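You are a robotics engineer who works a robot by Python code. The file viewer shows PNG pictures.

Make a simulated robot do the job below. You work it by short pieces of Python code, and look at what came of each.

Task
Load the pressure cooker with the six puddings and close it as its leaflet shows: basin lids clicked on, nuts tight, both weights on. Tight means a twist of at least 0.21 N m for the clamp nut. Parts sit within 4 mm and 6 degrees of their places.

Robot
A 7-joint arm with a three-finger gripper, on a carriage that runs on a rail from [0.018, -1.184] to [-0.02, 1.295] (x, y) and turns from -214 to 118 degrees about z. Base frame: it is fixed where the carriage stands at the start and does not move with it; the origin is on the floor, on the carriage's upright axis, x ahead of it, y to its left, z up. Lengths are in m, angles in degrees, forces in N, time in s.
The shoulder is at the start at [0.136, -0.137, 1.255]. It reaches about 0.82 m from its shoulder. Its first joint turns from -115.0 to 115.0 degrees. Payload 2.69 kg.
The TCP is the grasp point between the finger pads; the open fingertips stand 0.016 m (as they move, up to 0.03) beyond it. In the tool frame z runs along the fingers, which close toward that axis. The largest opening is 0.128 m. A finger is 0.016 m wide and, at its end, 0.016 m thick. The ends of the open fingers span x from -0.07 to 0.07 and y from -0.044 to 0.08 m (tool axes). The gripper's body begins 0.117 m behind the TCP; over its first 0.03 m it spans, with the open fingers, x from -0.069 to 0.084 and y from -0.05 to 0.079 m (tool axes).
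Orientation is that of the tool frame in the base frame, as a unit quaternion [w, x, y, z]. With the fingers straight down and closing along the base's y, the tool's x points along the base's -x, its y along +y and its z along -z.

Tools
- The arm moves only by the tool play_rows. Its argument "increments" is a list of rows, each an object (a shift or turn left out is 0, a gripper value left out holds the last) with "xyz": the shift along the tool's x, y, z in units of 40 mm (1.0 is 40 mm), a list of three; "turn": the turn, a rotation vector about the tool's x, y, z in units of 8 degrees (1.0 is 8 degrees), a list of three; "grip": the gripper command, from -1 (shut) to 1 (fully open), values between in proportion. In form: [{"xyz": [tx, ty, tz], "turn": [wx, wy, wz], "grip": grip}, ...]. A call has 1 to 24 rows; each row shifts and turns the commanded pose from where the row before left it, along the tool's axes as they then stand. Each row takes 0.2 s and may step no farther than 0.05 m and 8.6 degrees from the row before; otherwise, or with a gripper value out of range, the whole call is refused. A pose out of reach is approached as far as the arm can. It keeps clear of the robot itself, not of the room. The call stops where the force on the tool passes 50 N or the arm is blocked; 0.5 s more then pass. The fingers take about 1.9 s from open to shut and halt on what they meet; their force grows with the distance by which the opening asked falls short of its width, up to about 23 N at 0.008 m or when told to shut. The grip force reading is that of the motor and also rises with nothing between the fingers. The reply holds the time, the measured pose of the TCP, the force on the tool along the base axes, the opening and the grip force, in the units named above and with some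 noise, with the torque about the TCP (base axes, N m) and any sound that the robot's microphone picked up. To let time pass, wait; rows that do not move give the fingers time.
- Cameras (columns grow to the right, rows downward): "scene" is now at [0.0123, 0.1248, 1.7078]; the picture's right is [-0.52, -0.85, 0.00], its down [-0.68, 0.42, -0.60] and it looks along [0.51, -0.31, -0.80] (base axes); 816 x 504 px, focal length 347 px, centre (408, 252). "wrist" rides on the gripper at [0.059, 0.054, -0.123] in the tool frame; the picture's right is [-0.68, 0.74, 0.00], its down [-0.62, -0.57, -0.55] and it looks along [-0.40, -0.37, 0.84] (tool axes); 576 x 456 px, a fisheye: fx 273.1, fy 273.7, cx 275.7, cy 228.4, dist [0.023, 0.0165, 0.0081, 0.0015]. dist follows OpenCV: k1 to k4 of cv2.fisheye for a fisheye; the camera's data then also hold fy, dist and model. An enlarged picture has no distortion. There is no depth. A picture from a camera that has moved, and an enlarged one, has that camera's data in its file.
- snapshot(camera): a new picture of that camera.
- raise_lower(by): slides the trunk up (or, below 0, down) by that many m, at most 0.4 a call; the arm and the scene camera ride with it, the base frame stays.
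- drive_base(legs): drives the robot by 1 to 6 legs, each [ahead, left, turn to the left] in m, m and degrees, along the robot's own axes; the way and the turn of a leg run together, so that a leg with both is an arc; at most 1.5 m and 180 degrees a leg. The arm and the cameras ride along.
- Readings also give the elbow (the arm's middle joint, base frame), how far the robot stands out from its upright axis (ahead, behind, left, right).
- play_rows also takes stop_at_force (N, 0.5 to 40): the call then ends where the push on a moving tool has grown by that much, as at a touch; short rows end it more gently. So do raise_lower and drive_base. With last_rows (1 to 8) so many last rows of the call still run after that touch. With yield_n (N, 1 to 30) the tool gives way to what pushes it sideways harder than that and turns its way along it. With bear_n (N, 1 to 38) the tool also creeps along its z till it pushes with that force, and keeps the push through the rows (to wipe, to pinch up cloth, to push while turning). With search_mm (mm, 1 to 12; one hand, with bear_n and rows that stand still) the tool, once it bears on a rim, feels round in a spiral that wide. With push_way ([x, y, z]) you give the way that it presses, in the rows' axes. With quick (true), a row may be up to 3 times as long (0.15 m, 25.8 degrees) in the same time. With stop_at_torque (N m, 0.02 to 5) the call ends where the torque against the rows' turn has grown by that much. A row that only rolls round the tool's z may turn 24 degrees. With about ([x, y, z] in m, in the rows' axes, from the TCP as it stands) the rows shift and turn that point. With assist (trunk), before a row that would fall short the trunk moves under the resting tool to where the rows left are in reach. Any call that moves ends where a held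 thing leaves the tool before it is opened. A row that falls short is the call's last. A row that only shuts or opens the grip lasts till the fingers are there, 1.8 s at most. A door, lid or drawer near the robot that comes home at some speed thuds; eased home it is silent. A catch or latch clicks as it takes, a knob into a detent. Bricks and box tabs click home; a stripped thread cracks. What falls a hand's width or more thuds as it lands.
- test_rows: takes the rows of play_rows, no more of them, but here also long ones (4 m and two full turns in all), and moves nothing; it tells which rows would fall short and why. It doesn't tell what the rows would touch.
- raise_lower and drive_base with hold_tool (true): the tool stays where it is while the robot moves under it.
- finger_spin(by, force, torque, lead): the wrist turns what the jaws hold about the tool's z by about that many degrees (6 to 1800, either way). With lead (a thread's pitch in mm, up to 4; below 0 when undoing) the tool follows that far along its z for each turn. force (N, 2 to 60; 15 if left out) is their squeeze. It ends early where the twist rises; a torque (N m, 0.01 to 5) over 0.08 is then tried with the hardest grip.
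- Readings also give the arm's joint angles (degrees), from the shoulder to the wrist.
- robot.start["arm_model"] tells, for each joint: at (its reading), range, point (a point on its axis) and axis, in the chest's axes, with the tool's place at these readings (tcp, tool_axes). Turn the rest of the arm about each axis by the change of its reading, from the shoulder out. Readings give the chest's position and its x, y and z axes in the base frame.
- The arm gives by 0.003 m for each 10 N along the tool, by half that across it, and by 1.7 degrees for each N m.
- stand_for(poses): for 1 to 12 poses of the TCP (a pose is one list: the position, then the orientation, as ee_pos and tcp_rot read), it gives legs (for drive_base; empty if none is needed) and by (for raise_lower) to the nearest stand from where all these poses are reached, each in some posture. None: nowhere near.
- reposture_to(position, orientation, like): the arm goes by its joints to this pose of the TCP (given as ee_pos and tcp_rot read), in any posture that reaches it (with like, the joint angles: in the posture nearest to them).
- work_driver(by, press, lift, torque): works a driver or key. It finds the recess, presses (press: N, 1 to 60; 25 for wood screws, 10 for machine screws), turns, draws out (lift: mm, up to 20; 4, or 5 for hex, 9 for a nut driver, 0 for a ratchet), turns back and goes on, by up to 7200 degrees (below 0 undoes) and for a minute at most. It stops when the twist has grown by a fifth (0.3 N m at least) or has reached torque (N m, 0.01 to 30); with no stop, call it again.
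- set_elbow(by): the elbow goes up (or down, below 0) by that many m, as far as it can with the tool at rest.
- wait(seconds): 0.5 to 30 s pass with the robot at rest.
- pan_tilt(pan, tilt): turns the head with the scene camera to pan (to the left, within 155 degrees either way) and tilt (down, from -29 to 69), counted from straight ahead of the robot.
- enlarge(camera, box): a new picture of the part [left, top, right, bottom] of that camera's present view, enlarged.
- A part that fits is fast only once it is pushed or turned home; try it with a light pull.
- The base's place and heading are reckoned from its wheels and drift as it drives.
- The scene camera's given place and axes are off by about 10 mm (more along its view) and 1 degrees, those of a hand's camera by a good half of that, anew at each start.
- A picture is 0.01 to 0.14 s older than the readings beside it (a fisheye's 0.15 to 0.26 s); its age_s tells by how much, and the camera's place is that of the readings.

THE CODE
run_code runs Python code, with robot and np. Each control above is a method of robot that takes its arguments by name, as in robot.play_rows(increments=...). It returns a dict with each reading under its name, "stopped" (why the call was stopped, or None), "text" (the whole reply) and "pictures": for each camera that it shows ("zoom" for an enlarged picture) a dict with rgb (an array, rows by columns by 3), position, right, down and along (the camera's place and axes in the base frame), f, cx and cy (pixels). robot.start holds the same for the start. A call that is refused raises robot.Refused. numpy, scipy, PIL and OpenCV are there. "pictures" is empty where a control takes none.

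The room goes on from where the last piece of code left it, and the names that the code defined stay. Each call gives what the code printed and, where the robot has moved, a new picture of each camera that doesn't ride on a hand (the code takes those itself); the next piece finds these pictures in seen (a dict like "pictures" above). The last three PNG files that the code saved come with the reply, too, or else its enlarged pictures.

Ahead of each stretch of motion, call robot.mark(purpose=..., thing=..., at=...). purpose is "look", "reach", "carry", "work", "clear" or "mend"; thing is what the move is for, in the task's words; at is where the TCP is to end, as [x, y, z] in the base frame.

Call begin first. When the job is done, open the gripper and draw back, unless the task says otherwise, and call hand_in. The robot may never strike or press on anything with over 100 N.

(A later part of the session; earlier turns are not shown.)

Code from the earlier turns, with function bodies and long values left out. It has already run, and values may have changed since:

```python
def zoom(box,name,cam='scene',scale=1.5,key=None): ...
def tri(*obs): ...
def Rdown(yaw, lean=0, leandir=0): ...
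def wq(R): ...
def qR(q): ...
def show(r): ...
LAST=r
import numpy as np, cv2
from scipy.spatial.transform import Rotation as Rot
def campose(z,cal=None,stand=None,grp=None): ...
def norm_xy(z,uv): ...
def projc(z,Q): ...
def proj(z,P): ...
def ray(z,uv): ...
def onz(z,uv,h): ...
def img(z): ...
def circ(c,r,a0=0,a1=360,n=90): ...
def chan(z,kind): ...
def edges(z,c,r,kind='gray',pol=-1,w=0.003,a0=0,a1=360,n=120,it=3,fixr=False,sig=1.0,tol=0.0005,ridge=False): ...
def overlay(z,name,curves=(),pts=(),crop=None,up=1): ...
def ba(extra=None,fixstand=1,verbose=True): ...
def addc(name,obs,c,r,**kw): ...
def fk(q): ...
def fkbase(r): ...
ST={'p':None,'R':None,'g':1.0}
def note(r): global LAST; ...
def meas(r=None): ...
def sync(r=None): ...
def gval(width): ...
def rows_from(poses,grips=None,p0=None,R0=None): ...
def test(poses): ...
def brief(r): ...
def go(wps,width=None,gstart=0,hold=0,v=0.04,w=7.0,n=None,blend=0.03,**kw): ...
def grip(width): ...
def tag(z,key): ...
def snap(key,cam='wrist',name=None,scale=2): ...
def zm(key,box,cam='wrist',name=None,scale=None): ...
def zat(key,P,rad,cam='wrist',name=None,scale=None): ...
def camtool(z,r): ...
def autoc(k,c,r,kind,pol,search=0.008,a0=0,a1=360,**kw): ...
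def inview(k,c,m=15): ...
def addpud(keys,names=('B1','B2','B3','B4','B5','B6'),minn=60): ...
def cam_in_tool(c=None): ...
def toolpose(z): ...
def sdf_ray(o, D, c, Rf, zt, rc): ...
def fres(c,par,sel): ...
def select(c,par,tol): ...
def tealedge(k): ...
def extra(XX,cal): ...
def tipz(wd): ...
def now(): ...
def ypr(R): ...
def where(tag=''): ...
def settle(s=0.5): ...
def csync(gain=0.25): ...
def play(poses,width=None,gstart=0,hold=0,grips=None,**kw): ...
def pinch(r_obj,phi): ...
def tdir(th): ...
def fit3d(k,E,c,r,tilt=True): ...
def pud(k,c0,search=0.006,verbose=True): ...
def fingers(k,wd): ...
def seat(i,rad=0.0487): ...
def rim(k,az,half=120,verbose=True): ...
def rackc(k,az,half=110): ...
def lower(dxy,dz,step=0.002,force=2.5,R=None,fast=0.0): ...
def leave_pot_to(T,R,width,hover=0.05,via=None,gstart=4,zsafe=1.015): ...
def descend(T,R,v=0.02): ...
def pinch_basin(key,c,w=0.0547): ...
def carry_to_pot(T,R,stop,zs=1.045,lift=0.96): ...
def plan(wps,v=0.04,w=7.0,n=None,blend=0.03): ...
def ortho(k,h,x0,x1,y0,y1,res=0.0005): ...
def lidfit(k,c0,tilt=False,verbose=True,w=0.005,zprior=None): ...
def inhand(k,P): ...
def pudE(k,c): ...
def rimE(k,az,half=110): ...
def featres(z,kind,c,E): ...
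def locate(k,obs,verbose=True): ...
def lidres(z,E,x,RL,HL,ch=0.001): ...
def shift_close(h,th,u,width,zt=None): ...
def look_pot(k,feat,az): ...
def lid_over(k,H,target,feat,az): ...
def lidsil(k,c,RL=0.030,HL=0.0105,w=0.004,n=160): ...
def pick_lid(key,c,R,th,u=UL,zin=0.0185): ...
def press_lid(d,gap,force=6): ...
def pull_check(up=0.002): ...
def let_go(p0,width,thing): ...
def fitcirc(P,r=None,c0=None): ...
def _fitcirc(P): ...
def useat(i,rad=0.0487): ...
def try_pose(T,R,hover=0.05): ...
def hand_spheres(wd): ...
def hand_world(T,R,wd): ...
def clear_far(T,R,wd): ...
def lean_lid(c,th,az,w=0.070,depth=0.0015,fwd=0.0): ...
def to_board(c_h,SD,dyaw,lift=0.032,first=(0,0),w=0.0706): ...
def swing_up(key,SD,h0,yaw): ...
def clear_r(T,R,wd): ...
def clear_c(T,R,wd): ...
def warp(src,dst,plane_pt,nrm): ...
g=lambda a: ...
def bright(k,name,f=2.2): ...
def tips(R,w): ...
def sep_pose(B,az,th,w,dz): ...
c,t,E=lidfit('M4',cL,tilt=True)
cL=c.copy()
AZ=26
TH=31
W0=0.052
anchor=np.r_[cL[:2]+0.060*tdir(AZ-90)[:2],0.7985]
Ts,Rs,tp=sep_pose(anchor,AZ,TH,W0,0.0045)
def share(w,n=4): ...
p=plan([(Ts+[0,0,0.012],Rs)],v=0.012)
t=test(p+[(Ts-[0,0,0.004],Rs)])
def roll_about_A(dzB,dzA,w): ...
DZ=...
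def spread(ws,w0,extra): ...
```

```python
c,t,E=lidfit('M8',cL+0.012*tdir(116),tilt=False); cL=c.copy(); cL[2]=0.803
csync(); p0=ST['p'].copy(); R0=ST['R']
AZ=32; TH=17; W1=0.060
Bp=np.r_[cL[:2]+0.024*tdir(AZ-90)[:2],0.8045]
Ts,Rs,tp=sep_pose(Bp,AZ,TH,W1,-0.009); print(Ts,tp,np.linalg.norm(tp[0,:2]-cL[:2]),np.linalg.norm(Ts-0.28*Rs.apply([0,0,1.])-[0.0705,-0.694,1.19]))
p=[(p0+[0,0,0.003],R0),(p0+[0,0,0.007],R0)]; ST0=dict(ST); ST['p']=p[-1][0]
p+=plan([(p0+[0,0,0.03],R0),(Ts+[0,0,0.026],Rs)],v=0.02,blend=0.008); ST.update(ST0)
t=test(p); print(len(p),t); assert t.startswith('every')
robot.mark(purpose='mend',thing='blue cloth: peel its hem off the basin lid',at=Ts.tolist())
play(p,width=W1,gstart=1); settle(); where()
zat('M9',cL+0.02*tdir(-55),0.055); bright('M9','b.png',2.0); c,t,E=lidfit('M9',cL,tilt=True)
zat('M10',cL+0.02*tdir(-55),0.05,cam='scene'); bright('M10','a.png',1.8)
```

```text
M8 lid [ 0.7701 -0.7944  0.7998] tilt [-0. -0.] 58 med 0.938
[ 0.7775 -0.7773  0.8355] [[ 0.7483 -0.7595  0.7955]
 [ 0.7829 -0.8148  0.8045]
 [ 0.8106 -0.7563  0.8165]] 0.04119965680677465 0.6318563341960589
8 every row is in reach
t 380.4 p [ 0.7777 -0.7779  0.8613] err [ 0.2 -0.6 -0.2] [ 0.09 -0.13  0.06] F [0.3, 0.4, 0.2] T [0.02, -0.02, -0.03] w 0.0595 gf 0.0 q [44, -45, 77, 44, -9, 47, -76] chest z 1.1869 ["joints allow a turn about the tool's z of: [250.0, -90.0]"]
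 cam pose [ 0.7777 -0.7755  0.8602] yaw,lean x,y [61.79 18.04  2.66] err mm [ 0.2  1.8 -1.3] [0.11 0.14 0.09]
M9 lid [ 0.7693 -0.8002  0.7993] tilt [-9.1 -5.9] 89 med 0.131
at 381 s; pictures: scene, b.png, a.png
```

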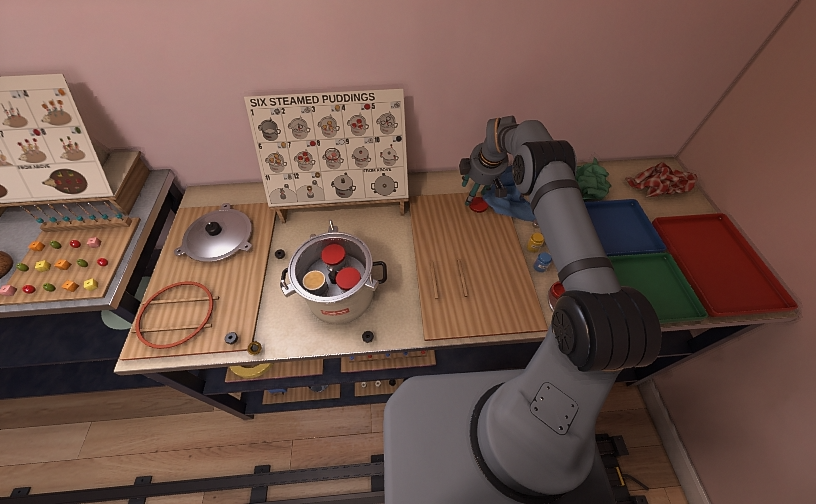

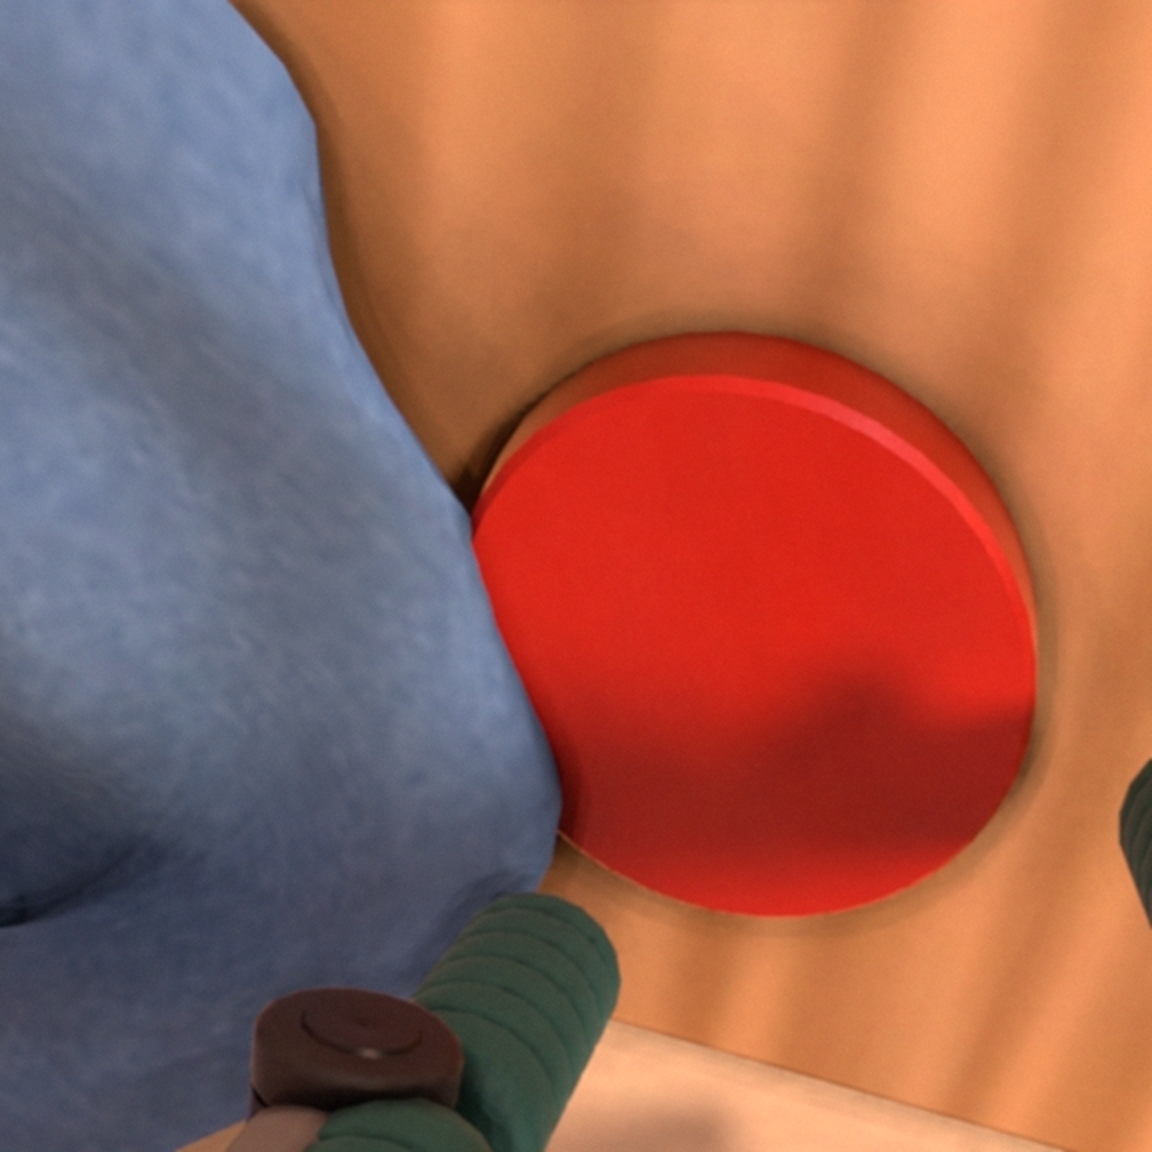

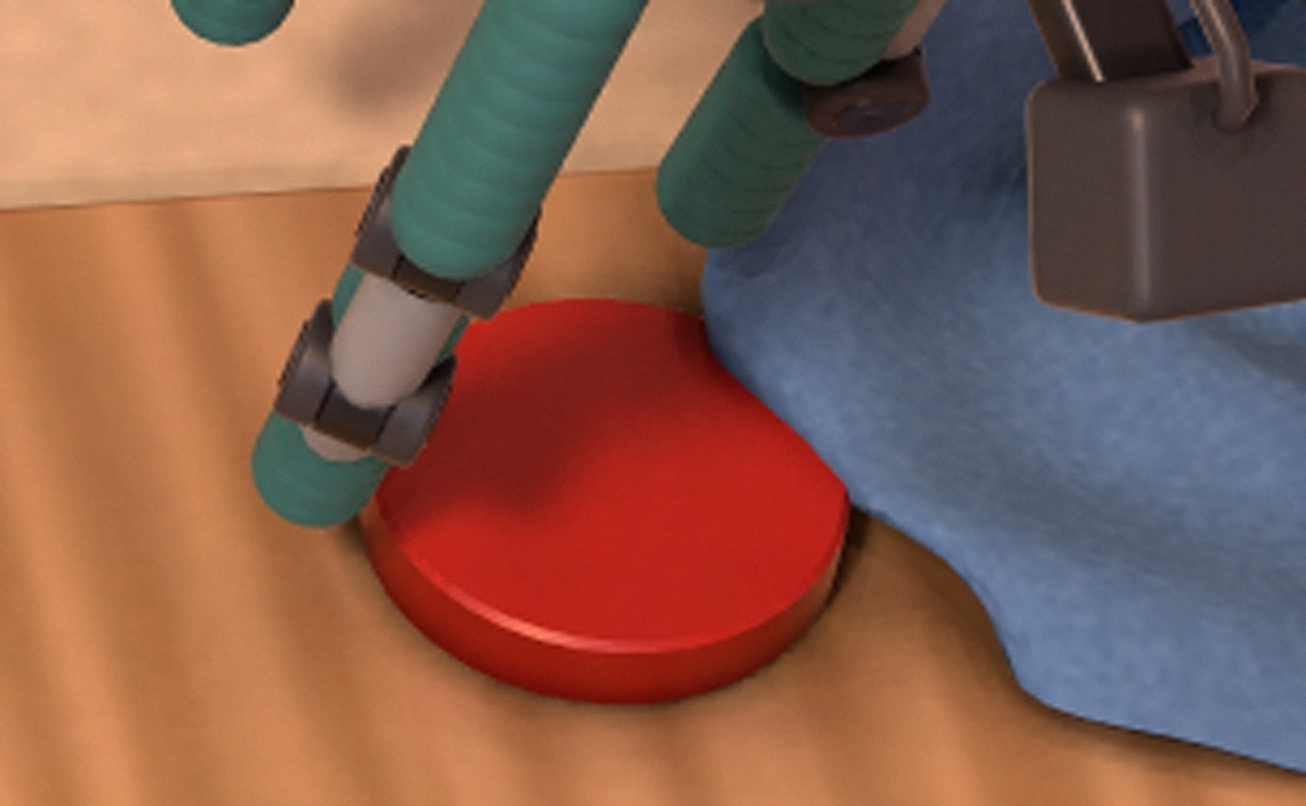

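```python
E_=np.array([(475,537),(540,435),(620,388),(710,376),(820,395),(930,470),(1005,570),(1036,680),(1020,780),(950,862),(860,905),(770,916),(660,895),(570,840)],float)
print(fit3d('M9',E_,np.array([0.77,-0.797,0.803]),0.030))
c,t,E=lidfit('M9',fit3d('M9',E_,np.array([0.77,-0.797,0.803]),0.030,False)[0],tilt=True,w=0.003)
print(tri(('M9',(472,530)),('M10',(848,490))), tri(('M9',(562,805)),('M10',(712,340))), tri(('M9',(315,125)),('M10',(1022,690))))
for uv in [(475,540),(520,670),(562,800),(555,850)]: 
    P=onz('M9',uv,0.807); print(uv,P,np.linalg.norm(P[:2]-c[:2]),np.degrees(np.arctan2(P[1]-c[1],P[0]-c[0])))
```

```text
(array([ 0.7712, -0.8001,  0.8012]), array([-1.1037,  0.4059]), np.float64(0.14216956048108964))
M9 lid [ 0.7704 -0.8004  0.8038] tilt [0.4 0.9] 134 med 0.052
(array([ 0.761 , -0.8284,  0.8083]), array([0.0002, 0.0002])) (array([ 0.7857, -0.8154,  0.8108]), array([0.0004, 0.0004])) (array([ 0.7389, -0.8483,  0.7939]), array([0.0006, 0.0006]))
(475, 540) [ 0.7628 -0.8281  0.807 ] 0.028733873899676972 -105.33797181545603
(520, 670) [ 0.7747 -0.8222  0.807 ] 0.022236308689220968 -78.79264777838725
(562, 800) [ 0.7885 -0.8157  0.807 ] 0.023749715653844355 -40.286314307826835
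(555, 850) [ 0.7954 -0.8154  0.807 ] 0.029169255135055375 -31.06120891370956
at 381 s; pictures: none, as the robot has not moved
```

```python
cL=np.array([0.7704,-0.8004,0.803]); W1=0.066; AZ=30; TH=17
Bp=np.r_[cL[:2]+0.0265*tdir(AZ-90)[:2],0.8045]
Ts,Rs,tp=sep_pose(Bp,AZ,TH,W1,-0.009)
for a in (90,-30):
    e=Ts+Rs.apply(tdir(a)*(W1/2+0.008)+[0,0,tipz(W1)]); print(a,e,'along',(e-cL)@tdir(AZ+90),'across',(e-cL)@tdir(AZ))
# put the line through the fingertip centres 2 mm beyond the lid's middle
e=Ts+Rs.apply(tdir(-30)*(W1/2+0.008)+[0,0,tipz(W1)]); Ts=Ts-tdir(AZ)*((e-cL)@tdir(AZ)-0.002)
csync(); hh=inhand('M9',c); off=ST['p']+ST['R'].apply(hh)-c; print('off',off*1000); Ts=Ts+off*[1,1,0]
go([(Ts+[0,0,0.010],Rs)],n=3,width=W1,hold=1)
csync(); r=lower((0,0),0.017,step=0.002,force=7); NA,NB=share(W1,2); print('(first: finger beside the lid, second: finger on the hem)')
zat('M11',cL+0.01*tdir(-55),0.06); bright('M11','b.png',2.0); where()
zat('M12',cL+0.01*tdir(-55),0.05,cam='scene'); bright('M12','a.png',1.8)
```

```text
90 [ 0.7547 -0.7615  0.7975] along 0.041519475878264704 across 0.005842442002136763
-30 [ 0.7899 -0.8225  0.8065] along -0.028921955451040385 across 0.005842442002136791
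off [ 0.0765 -0.0746  0.0231]
t 381.8 p [ 0.7779 -0.7866  0.8462] err [ 1.4 -1.8  0.6] [ 0.23 -0.05  0.24] F [0.6, 0.3, 0.3] T [0.02, 0.01, -0.02] w 0.0657 gf 0.1 q [44, -44, 79, 43, -8, 45, -75] chest z 1.1869 ["joints allow a turn about the tool's z of: [250.0, -90.0]"]
t 384.0 p [ 0.7762 -0.7864  0.8364] err [-0.1 -1.2  8.6] [-0.33 -0.29  0.25] F [0.6, 0.4, 2.6] T [-0.12, -0.01, 0.05] w 0.0657 gf 0.8 q [43, -44, 81, 43, -8, 44, -74] chest z 1.1881 ["joints allow a turn about the tool's z of: [250.0, -90.0]", "stopped in row 8: the force on the tool changed by as much as was asked; the commanded pose now lies on the row's line, as far along as the tool got"]
STOPPED stopped in row 8: the force on the tool changed by as much as was asked; the commanded pose now lies on the row's line, as far along as the tool got
F [ 0.1 -0.3  2.5] on lid -0.0 on cloth 2.5
(first: finger beside the lid, second: finger on the hem)
 cam pose [ 0.7759 -0.7858  0.8354] yaw,lean x,y [59.85 18.38  2.17] err mm [-0.1  0.1  0.1] [-0.14 -0.18  0.08]
at 385 s; pictures: scene, b.png, a.png
```

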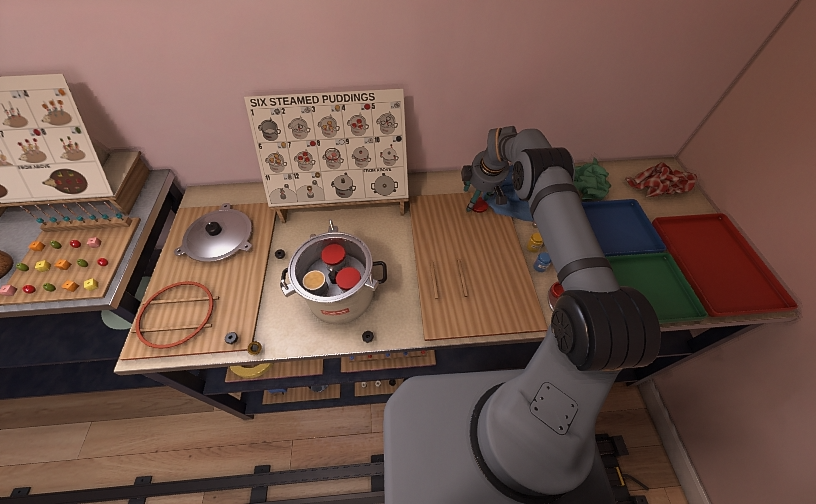

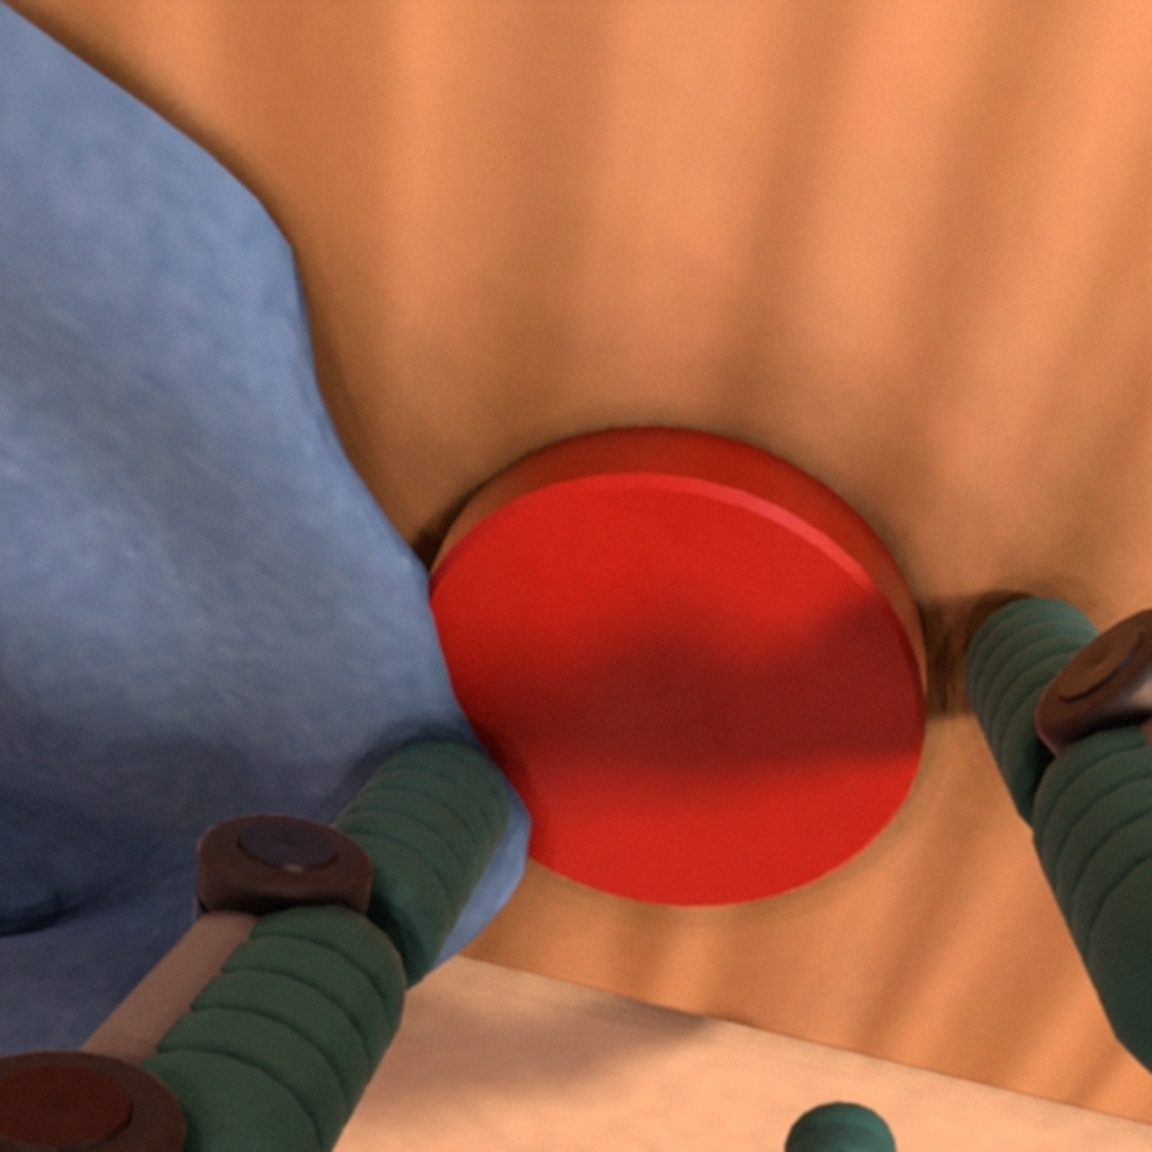

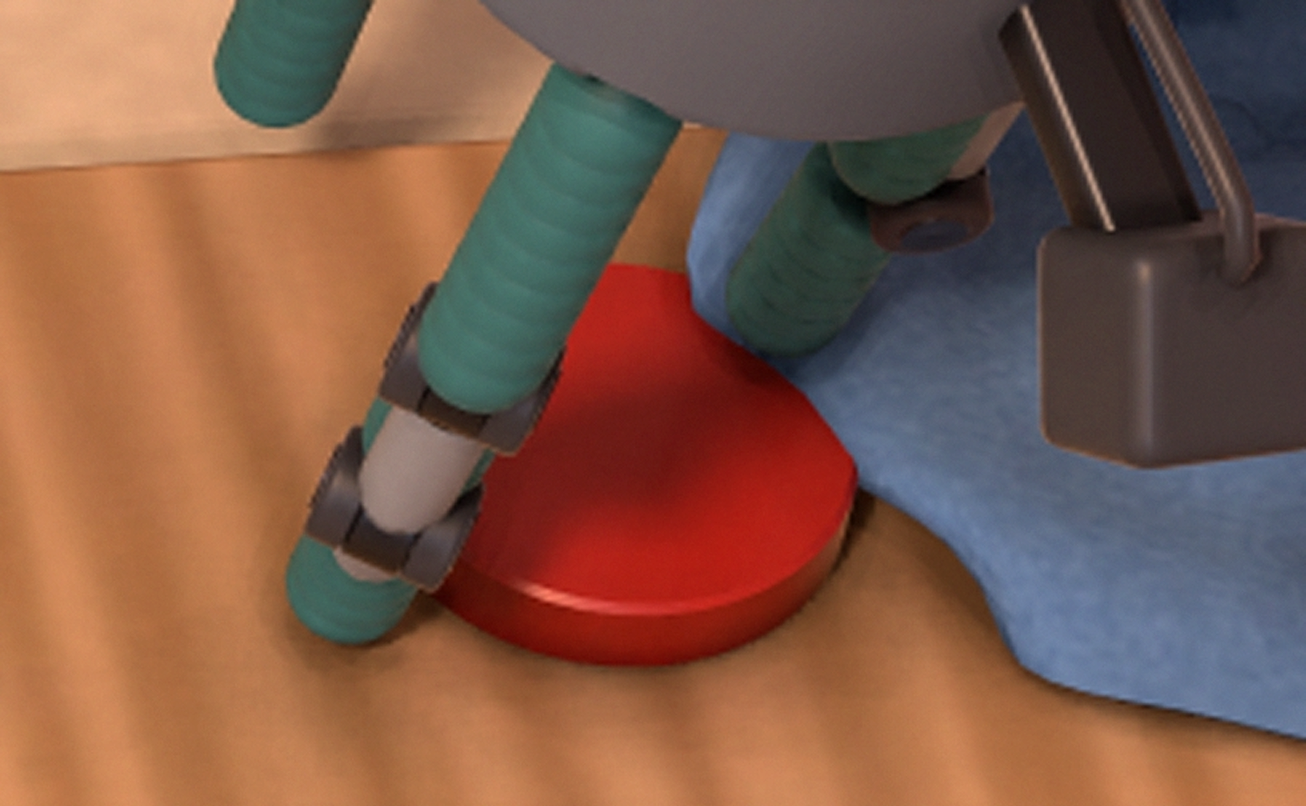

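```python
def squeeze(ws,w0,extra):
    p0=ST['p'].copy(); R=ST['R']; t0=tips(R,w0); poses=[(p0-[0,0,extra],R)]*2; gs=[None,None]
    for w in ws:
        t=tips(R,w); dB=t[1]-t0[1]; dA=t[0]-t0[0]
        sh=-tdir(AZ)*(dB@tdir(AZ))-[0,0,dB[2]]-tdir(AZ+90)*(dB@tdir(AZ+90))*0.5
        poses+=[(p0+sh-[0,0,extra],R)]*2; gs+=[None,gval(w)]
    ST['g']=gs[-1]
    return play(poses+[poses[-1]]*2,grips=gs+[None,None])
robot.mark(purpose='mend',thing='blue cloth: peel its hem off the basin lid',at=ST['p'].tolist())
csync(); squeeze([0.061,0.056,0.051,0.046,0.041,0.036],W1,0.0013); share(0.036,2); print(LAST['grip_width'],LAST['gripper_force'])
zat('M13',cL+0.01*tdir(-55),0.06); bright('M13','b.png',2.0)
zat('M14',cL+0.01*tdir(-55),0.05,cam='scene'); bright('M14','a.png',1.8)
```

```text
t 389.5 p [ 0.7738 -0.7964  0.8358] err [ 0.8 -1.3  2.1] [-0.37  0.35  0.22] F [-0.7, 0.7, 3.8] T [-0.13, 0.02, -0.01] w 0.0353 gf 0.2 q [44, -43, 80, 43, -8, 44, -76] chest z 1.1881 ['mean force: [-0.64, 0.69, 4.16]', "joints allow a turn about the tool's z of: [250.0, -90.0]"]
F [-0.5  0.6  3.7] on lid -0.3 on cloth 3.9
0.0353 0.0
at 391 s; pictures: scene, b.png, a.png
```

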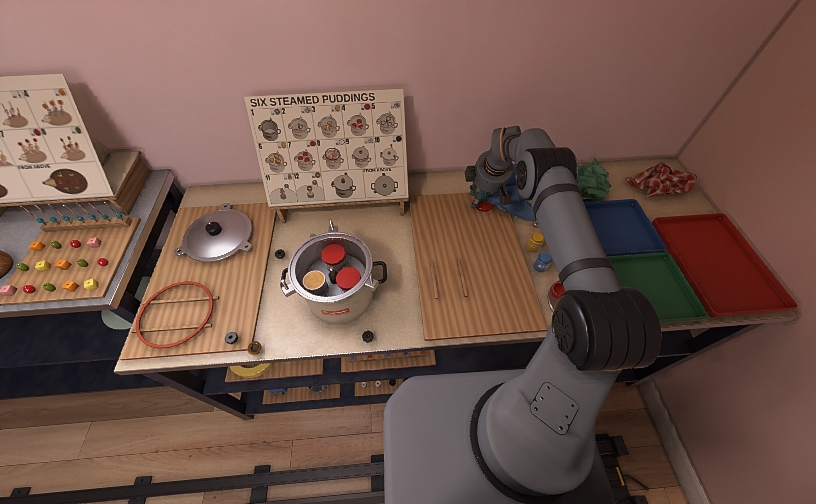

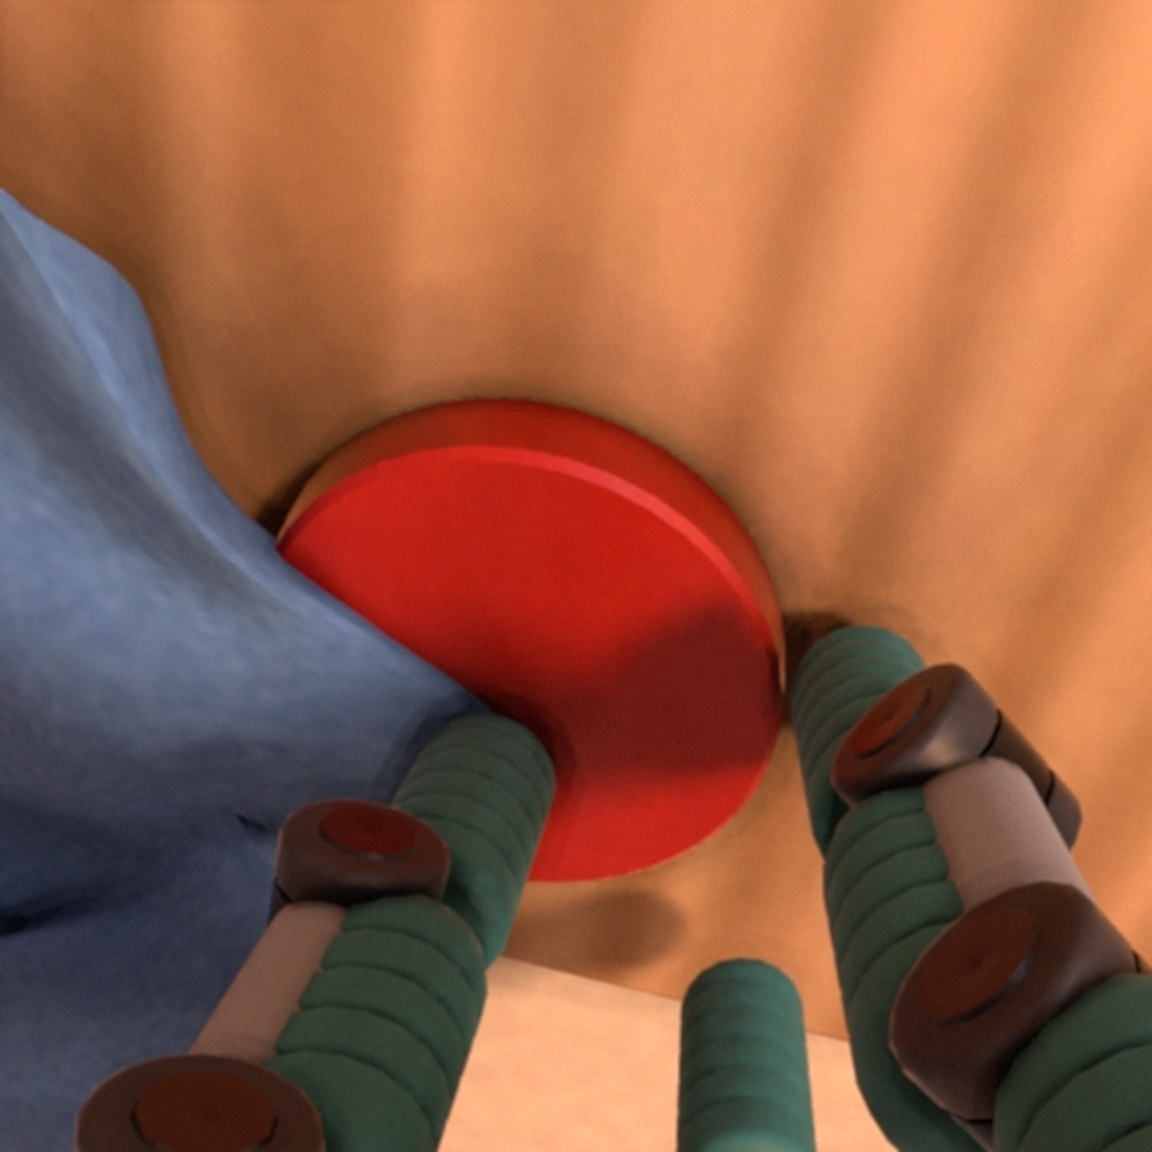

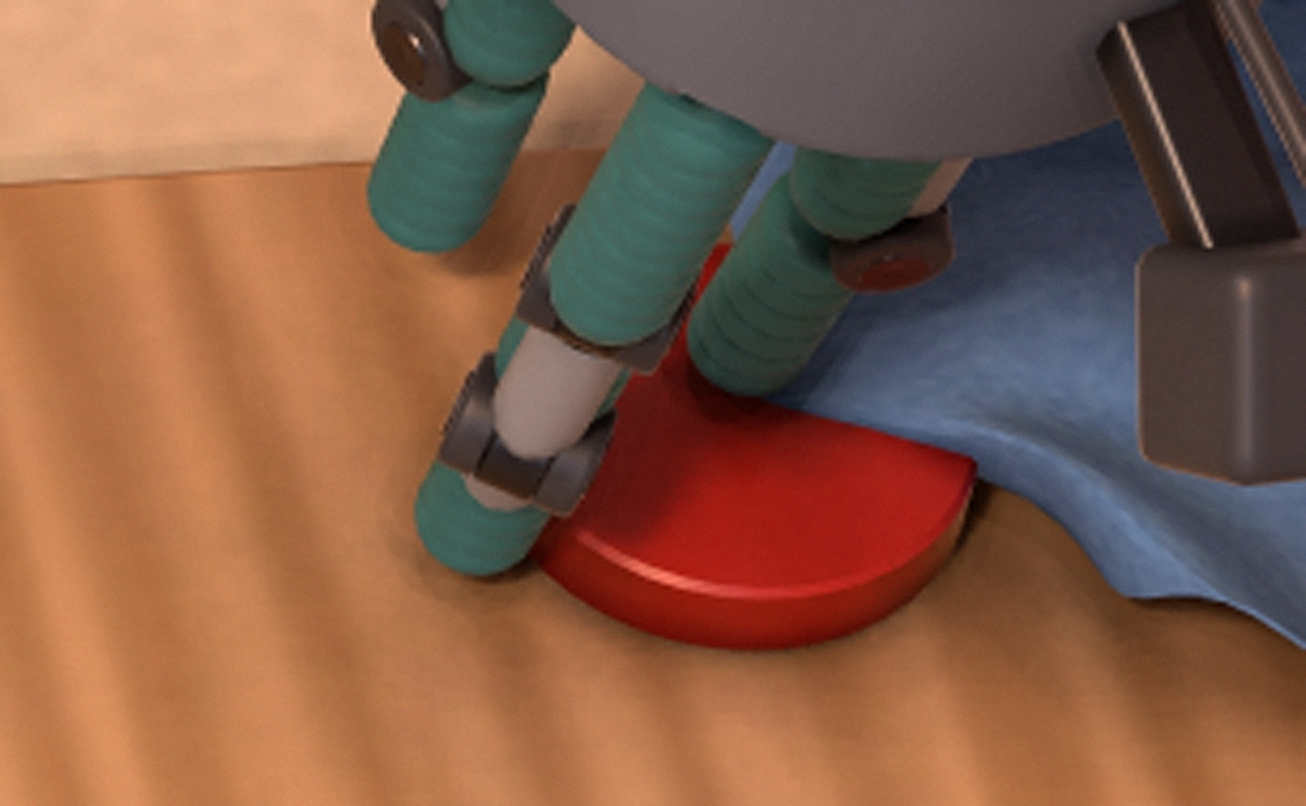

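```python
from scipy.optimize import brentq
def squeeze2(ws,w0,extra,dzs):
    p0=ST['p'].copy(); R0=ST['R']; t0=tips(R0,w0); A0=p0+t0[0]; B0=p0+t0[1]; poses=[(p0-[0,0,extra],R0)]; gs=[None]; l=tdir(AZ+90)
    for w,dz in zip(ws,dzs):
        f=lambda ro: (lambda tt: tt[0,2]-tt[1,2]-dz)(tips(Rot.from_rotvec(tdir(AZ)*ro)*R0,w))
        Rn=Rot.from_rotvec(tdir(AZ)*brentq(f,-0.4,0.4))*R0; t=tips(Rn,w)
        shrink=(A0-B0)@l-(t[0]-t[1])@l
        poses+=[(B0+l*shrink*0.3-t[1]-[0,0,extra],Rn)]*2; gs+=[None,gval(w)]
    ST['g']=gs[-1]; t=test(poses); print(t); assert t.startswith('every')
    return play(poses+[poses[-1]]*2,grips=gs+[None,None])
t0=tips(ST['R'],0.036); print(t0[0,2]-t0[1,2])
squeeze2([0.031,0.026,0.021,0.016],0.036,0.0008,[-0.0062,-0.0065,-0.0066,-0.0066]); share(0.016,2); print(LAST['grip_width'],LAST['gripper_force'])
zat('M15',cL+0.01*tdir(-55),0.06); bright('M15','b.png',2.0)
zat('M16',cL+0.02*tdir(-55),0.05,cam='scene'); bright('M16','a.png',1.8)
```

```text
-0.005934337724834315
every row is in reach
t 394.1 p [ 0.77   -0.7986  0.8309] err [0.1 1.1 2.1] [-0.05  0.25 -0.23] F [-0.4, 0.5, 4.3] T [-0.07, -0.01, 0.02] w 0.0162 gf 0.0 q [48, -51, 80, 48, -17, 36, -63] chest z 1.1881 ['mean force: [0.0, 0.84, 4.56]', "joints allow a turn about the tool's z of: [240.0, -110.0]"]
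F [-0.1  0.6  3.9] on lid -0.1 on cloth 4.0
0.0162 0.1
at 395 s; pictures: scene, b.png, a.png
```

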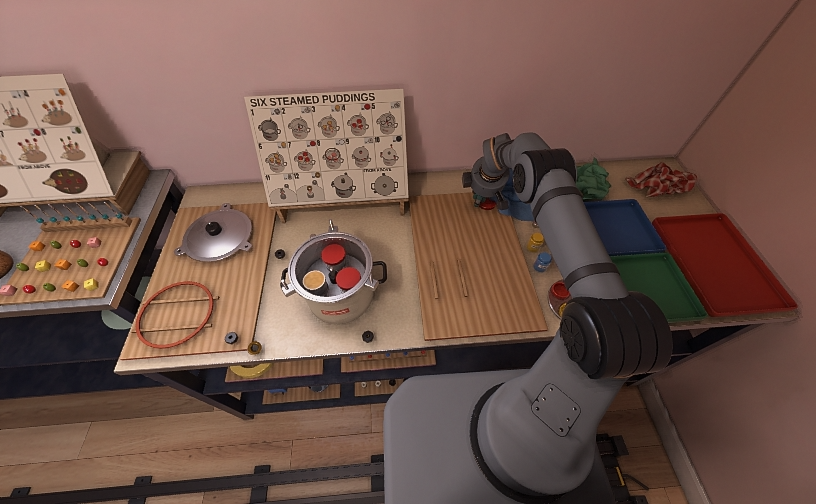

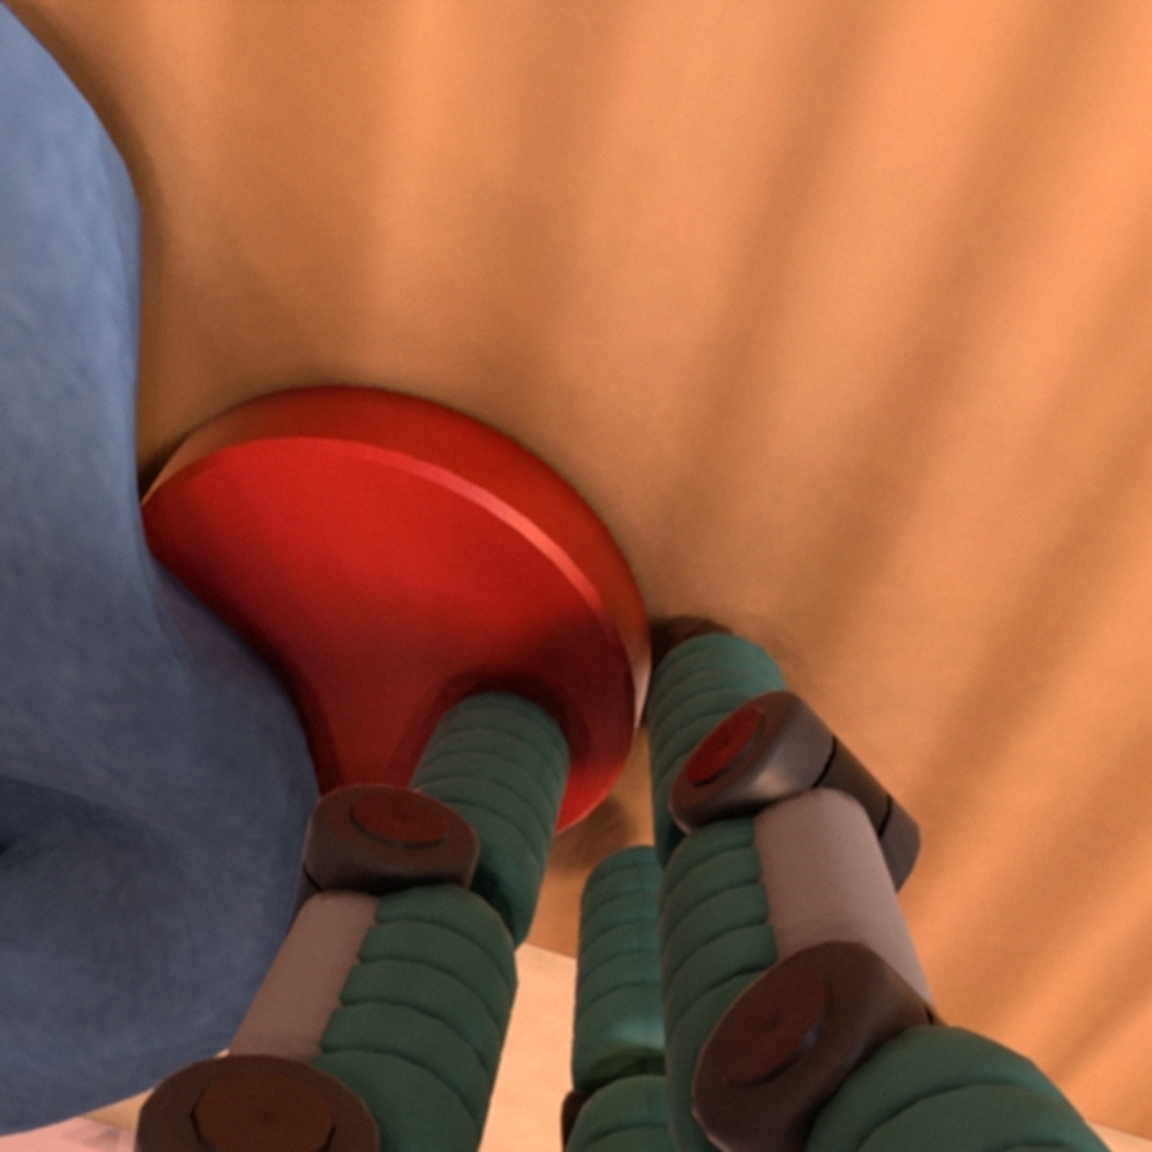

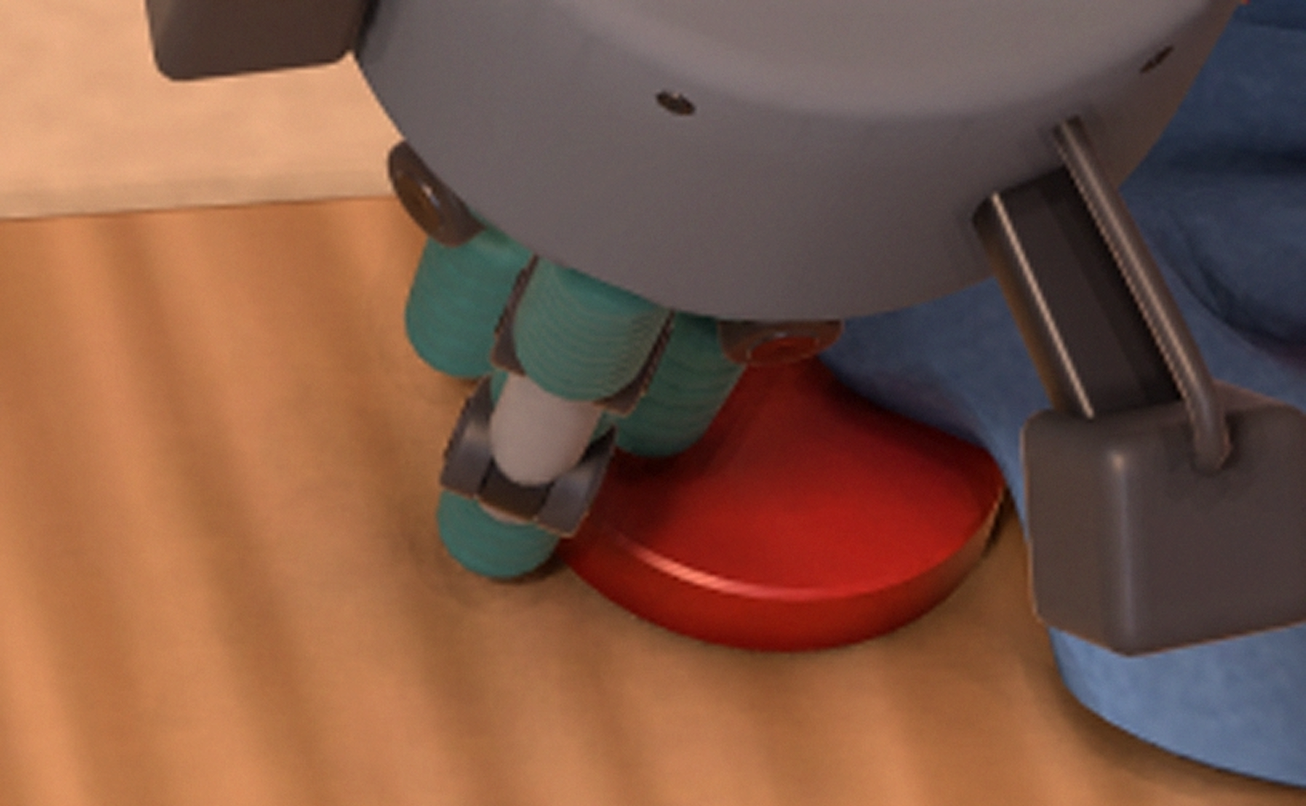

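```python
csync(); p0=ST['p'].copy(); R=ST['R']; u=tdir(125)
robot.mark(purpose='mend',thing='last basin lid: draw it away from the cloth',at=(p0+0.022*u).tolist())
play([(p0+u*s,R) for s in (0.004,0.009,0.014,0.018,0.022)],stop_at_force=12); r=settle(1.0); print(r['mean force'])
zat('M17',cL+0.02*tdir(-55),0.07); bright('M17','b.png',2.0)
zat('M18',cL+0.02*tdir(-55),0.06,cam='scene'); bright('M18','a.png',1.8)
```

```text
t 396.6 p [ 0.7579 -0.7826  0.8309] err [ 0.6 -1.5 -0.8] [-0.04  0.19 -0.2 ] F [-0.1, -1.4, 4.5] T [-0.08, 0.01, -0.01] w 0.0162 gf 0.4 q [51, -57, 78, 52, -19, 34, -57] chest z 1.1881 ["joints allow a turn about the tool's z of: [240.0, -110.0]"]
[0.28, -1.19, 4.55]
at 398 s; pictures: scene, b.png, a.png
```

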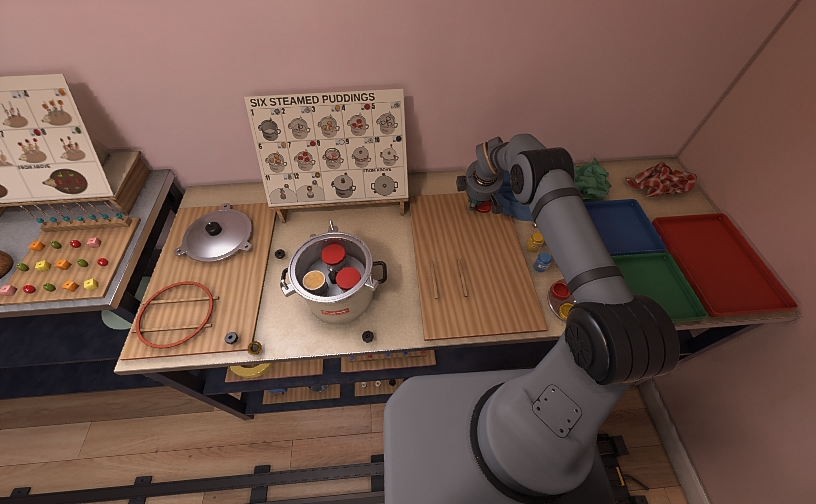

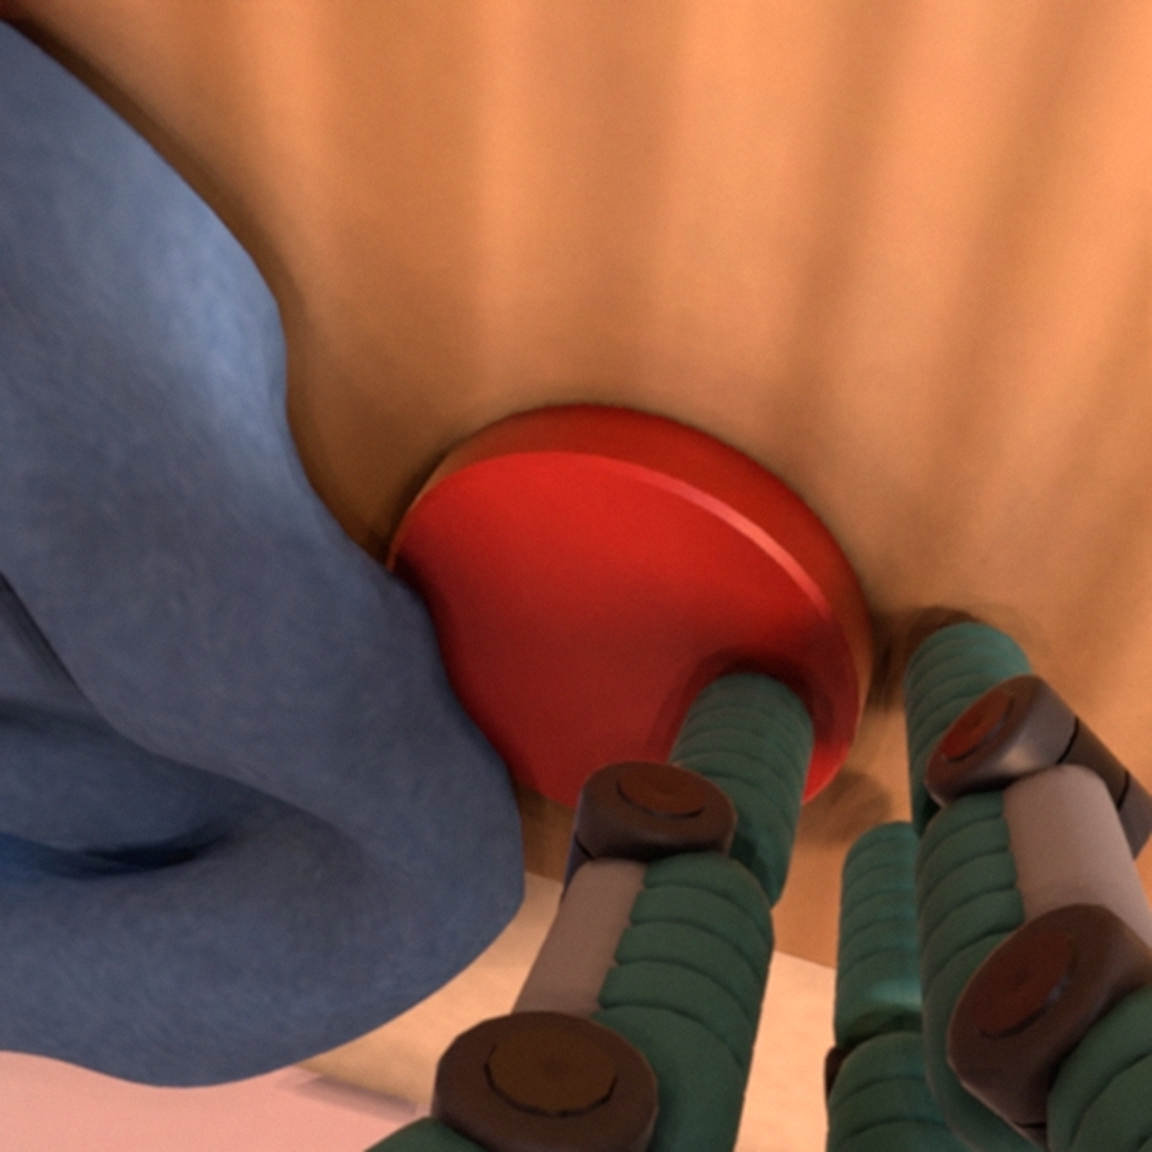

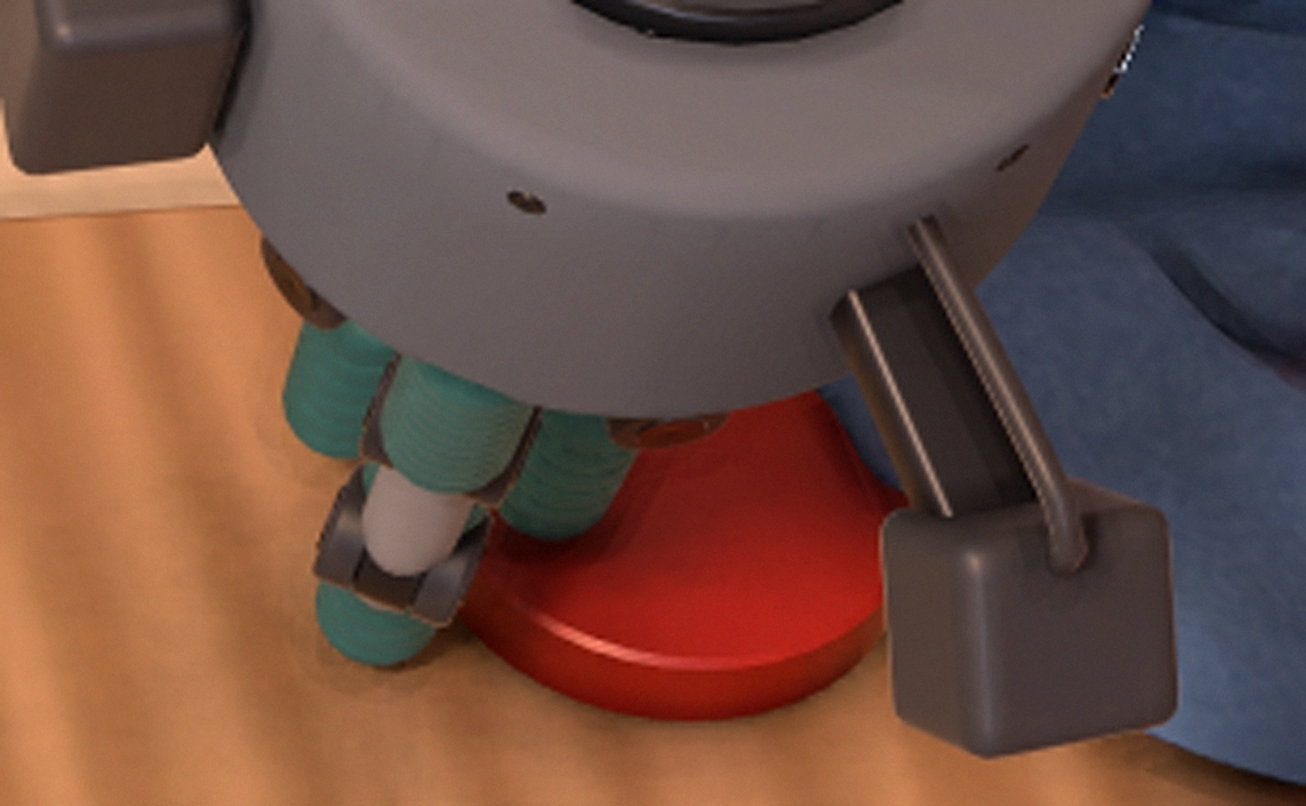

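```python
csync(); p0=ST['p'].copy(); R=ST['R']; u=tdir(135)
play([(p0+u*s,R) for s in (0.004,0.009,0.014,0.018)],stop_at_force=12); r=settle(1.0); print(r['mean force'])
zat('M19',cL+0.01*tdir(-55),0.07); bright('M19','b.png',2.0)
zat('M20',cL+0.02*tdir(-55),0.09,cam='scene'); bright('M20','a.png',1.8)
```

```text
t 398.9 p [ 0.745  -0.7696  0.831 ] err [ 1.5 -0.9 -0.4] [-0.14  0.08 -0.16] F [1.6, -1.5, 4.2] T [-0.12, -0.05, 0.03] w 0.0162 gf 0.0 q [54, -62, 77, 55, -21, 32, -53] chest z 1.1881 ["joints allow a turn about the tool's z of: [240.0, -120.0]"]
[0.58, -1.16, 4.62]
at 401 s; pictures: scene, b.png, a.png
```

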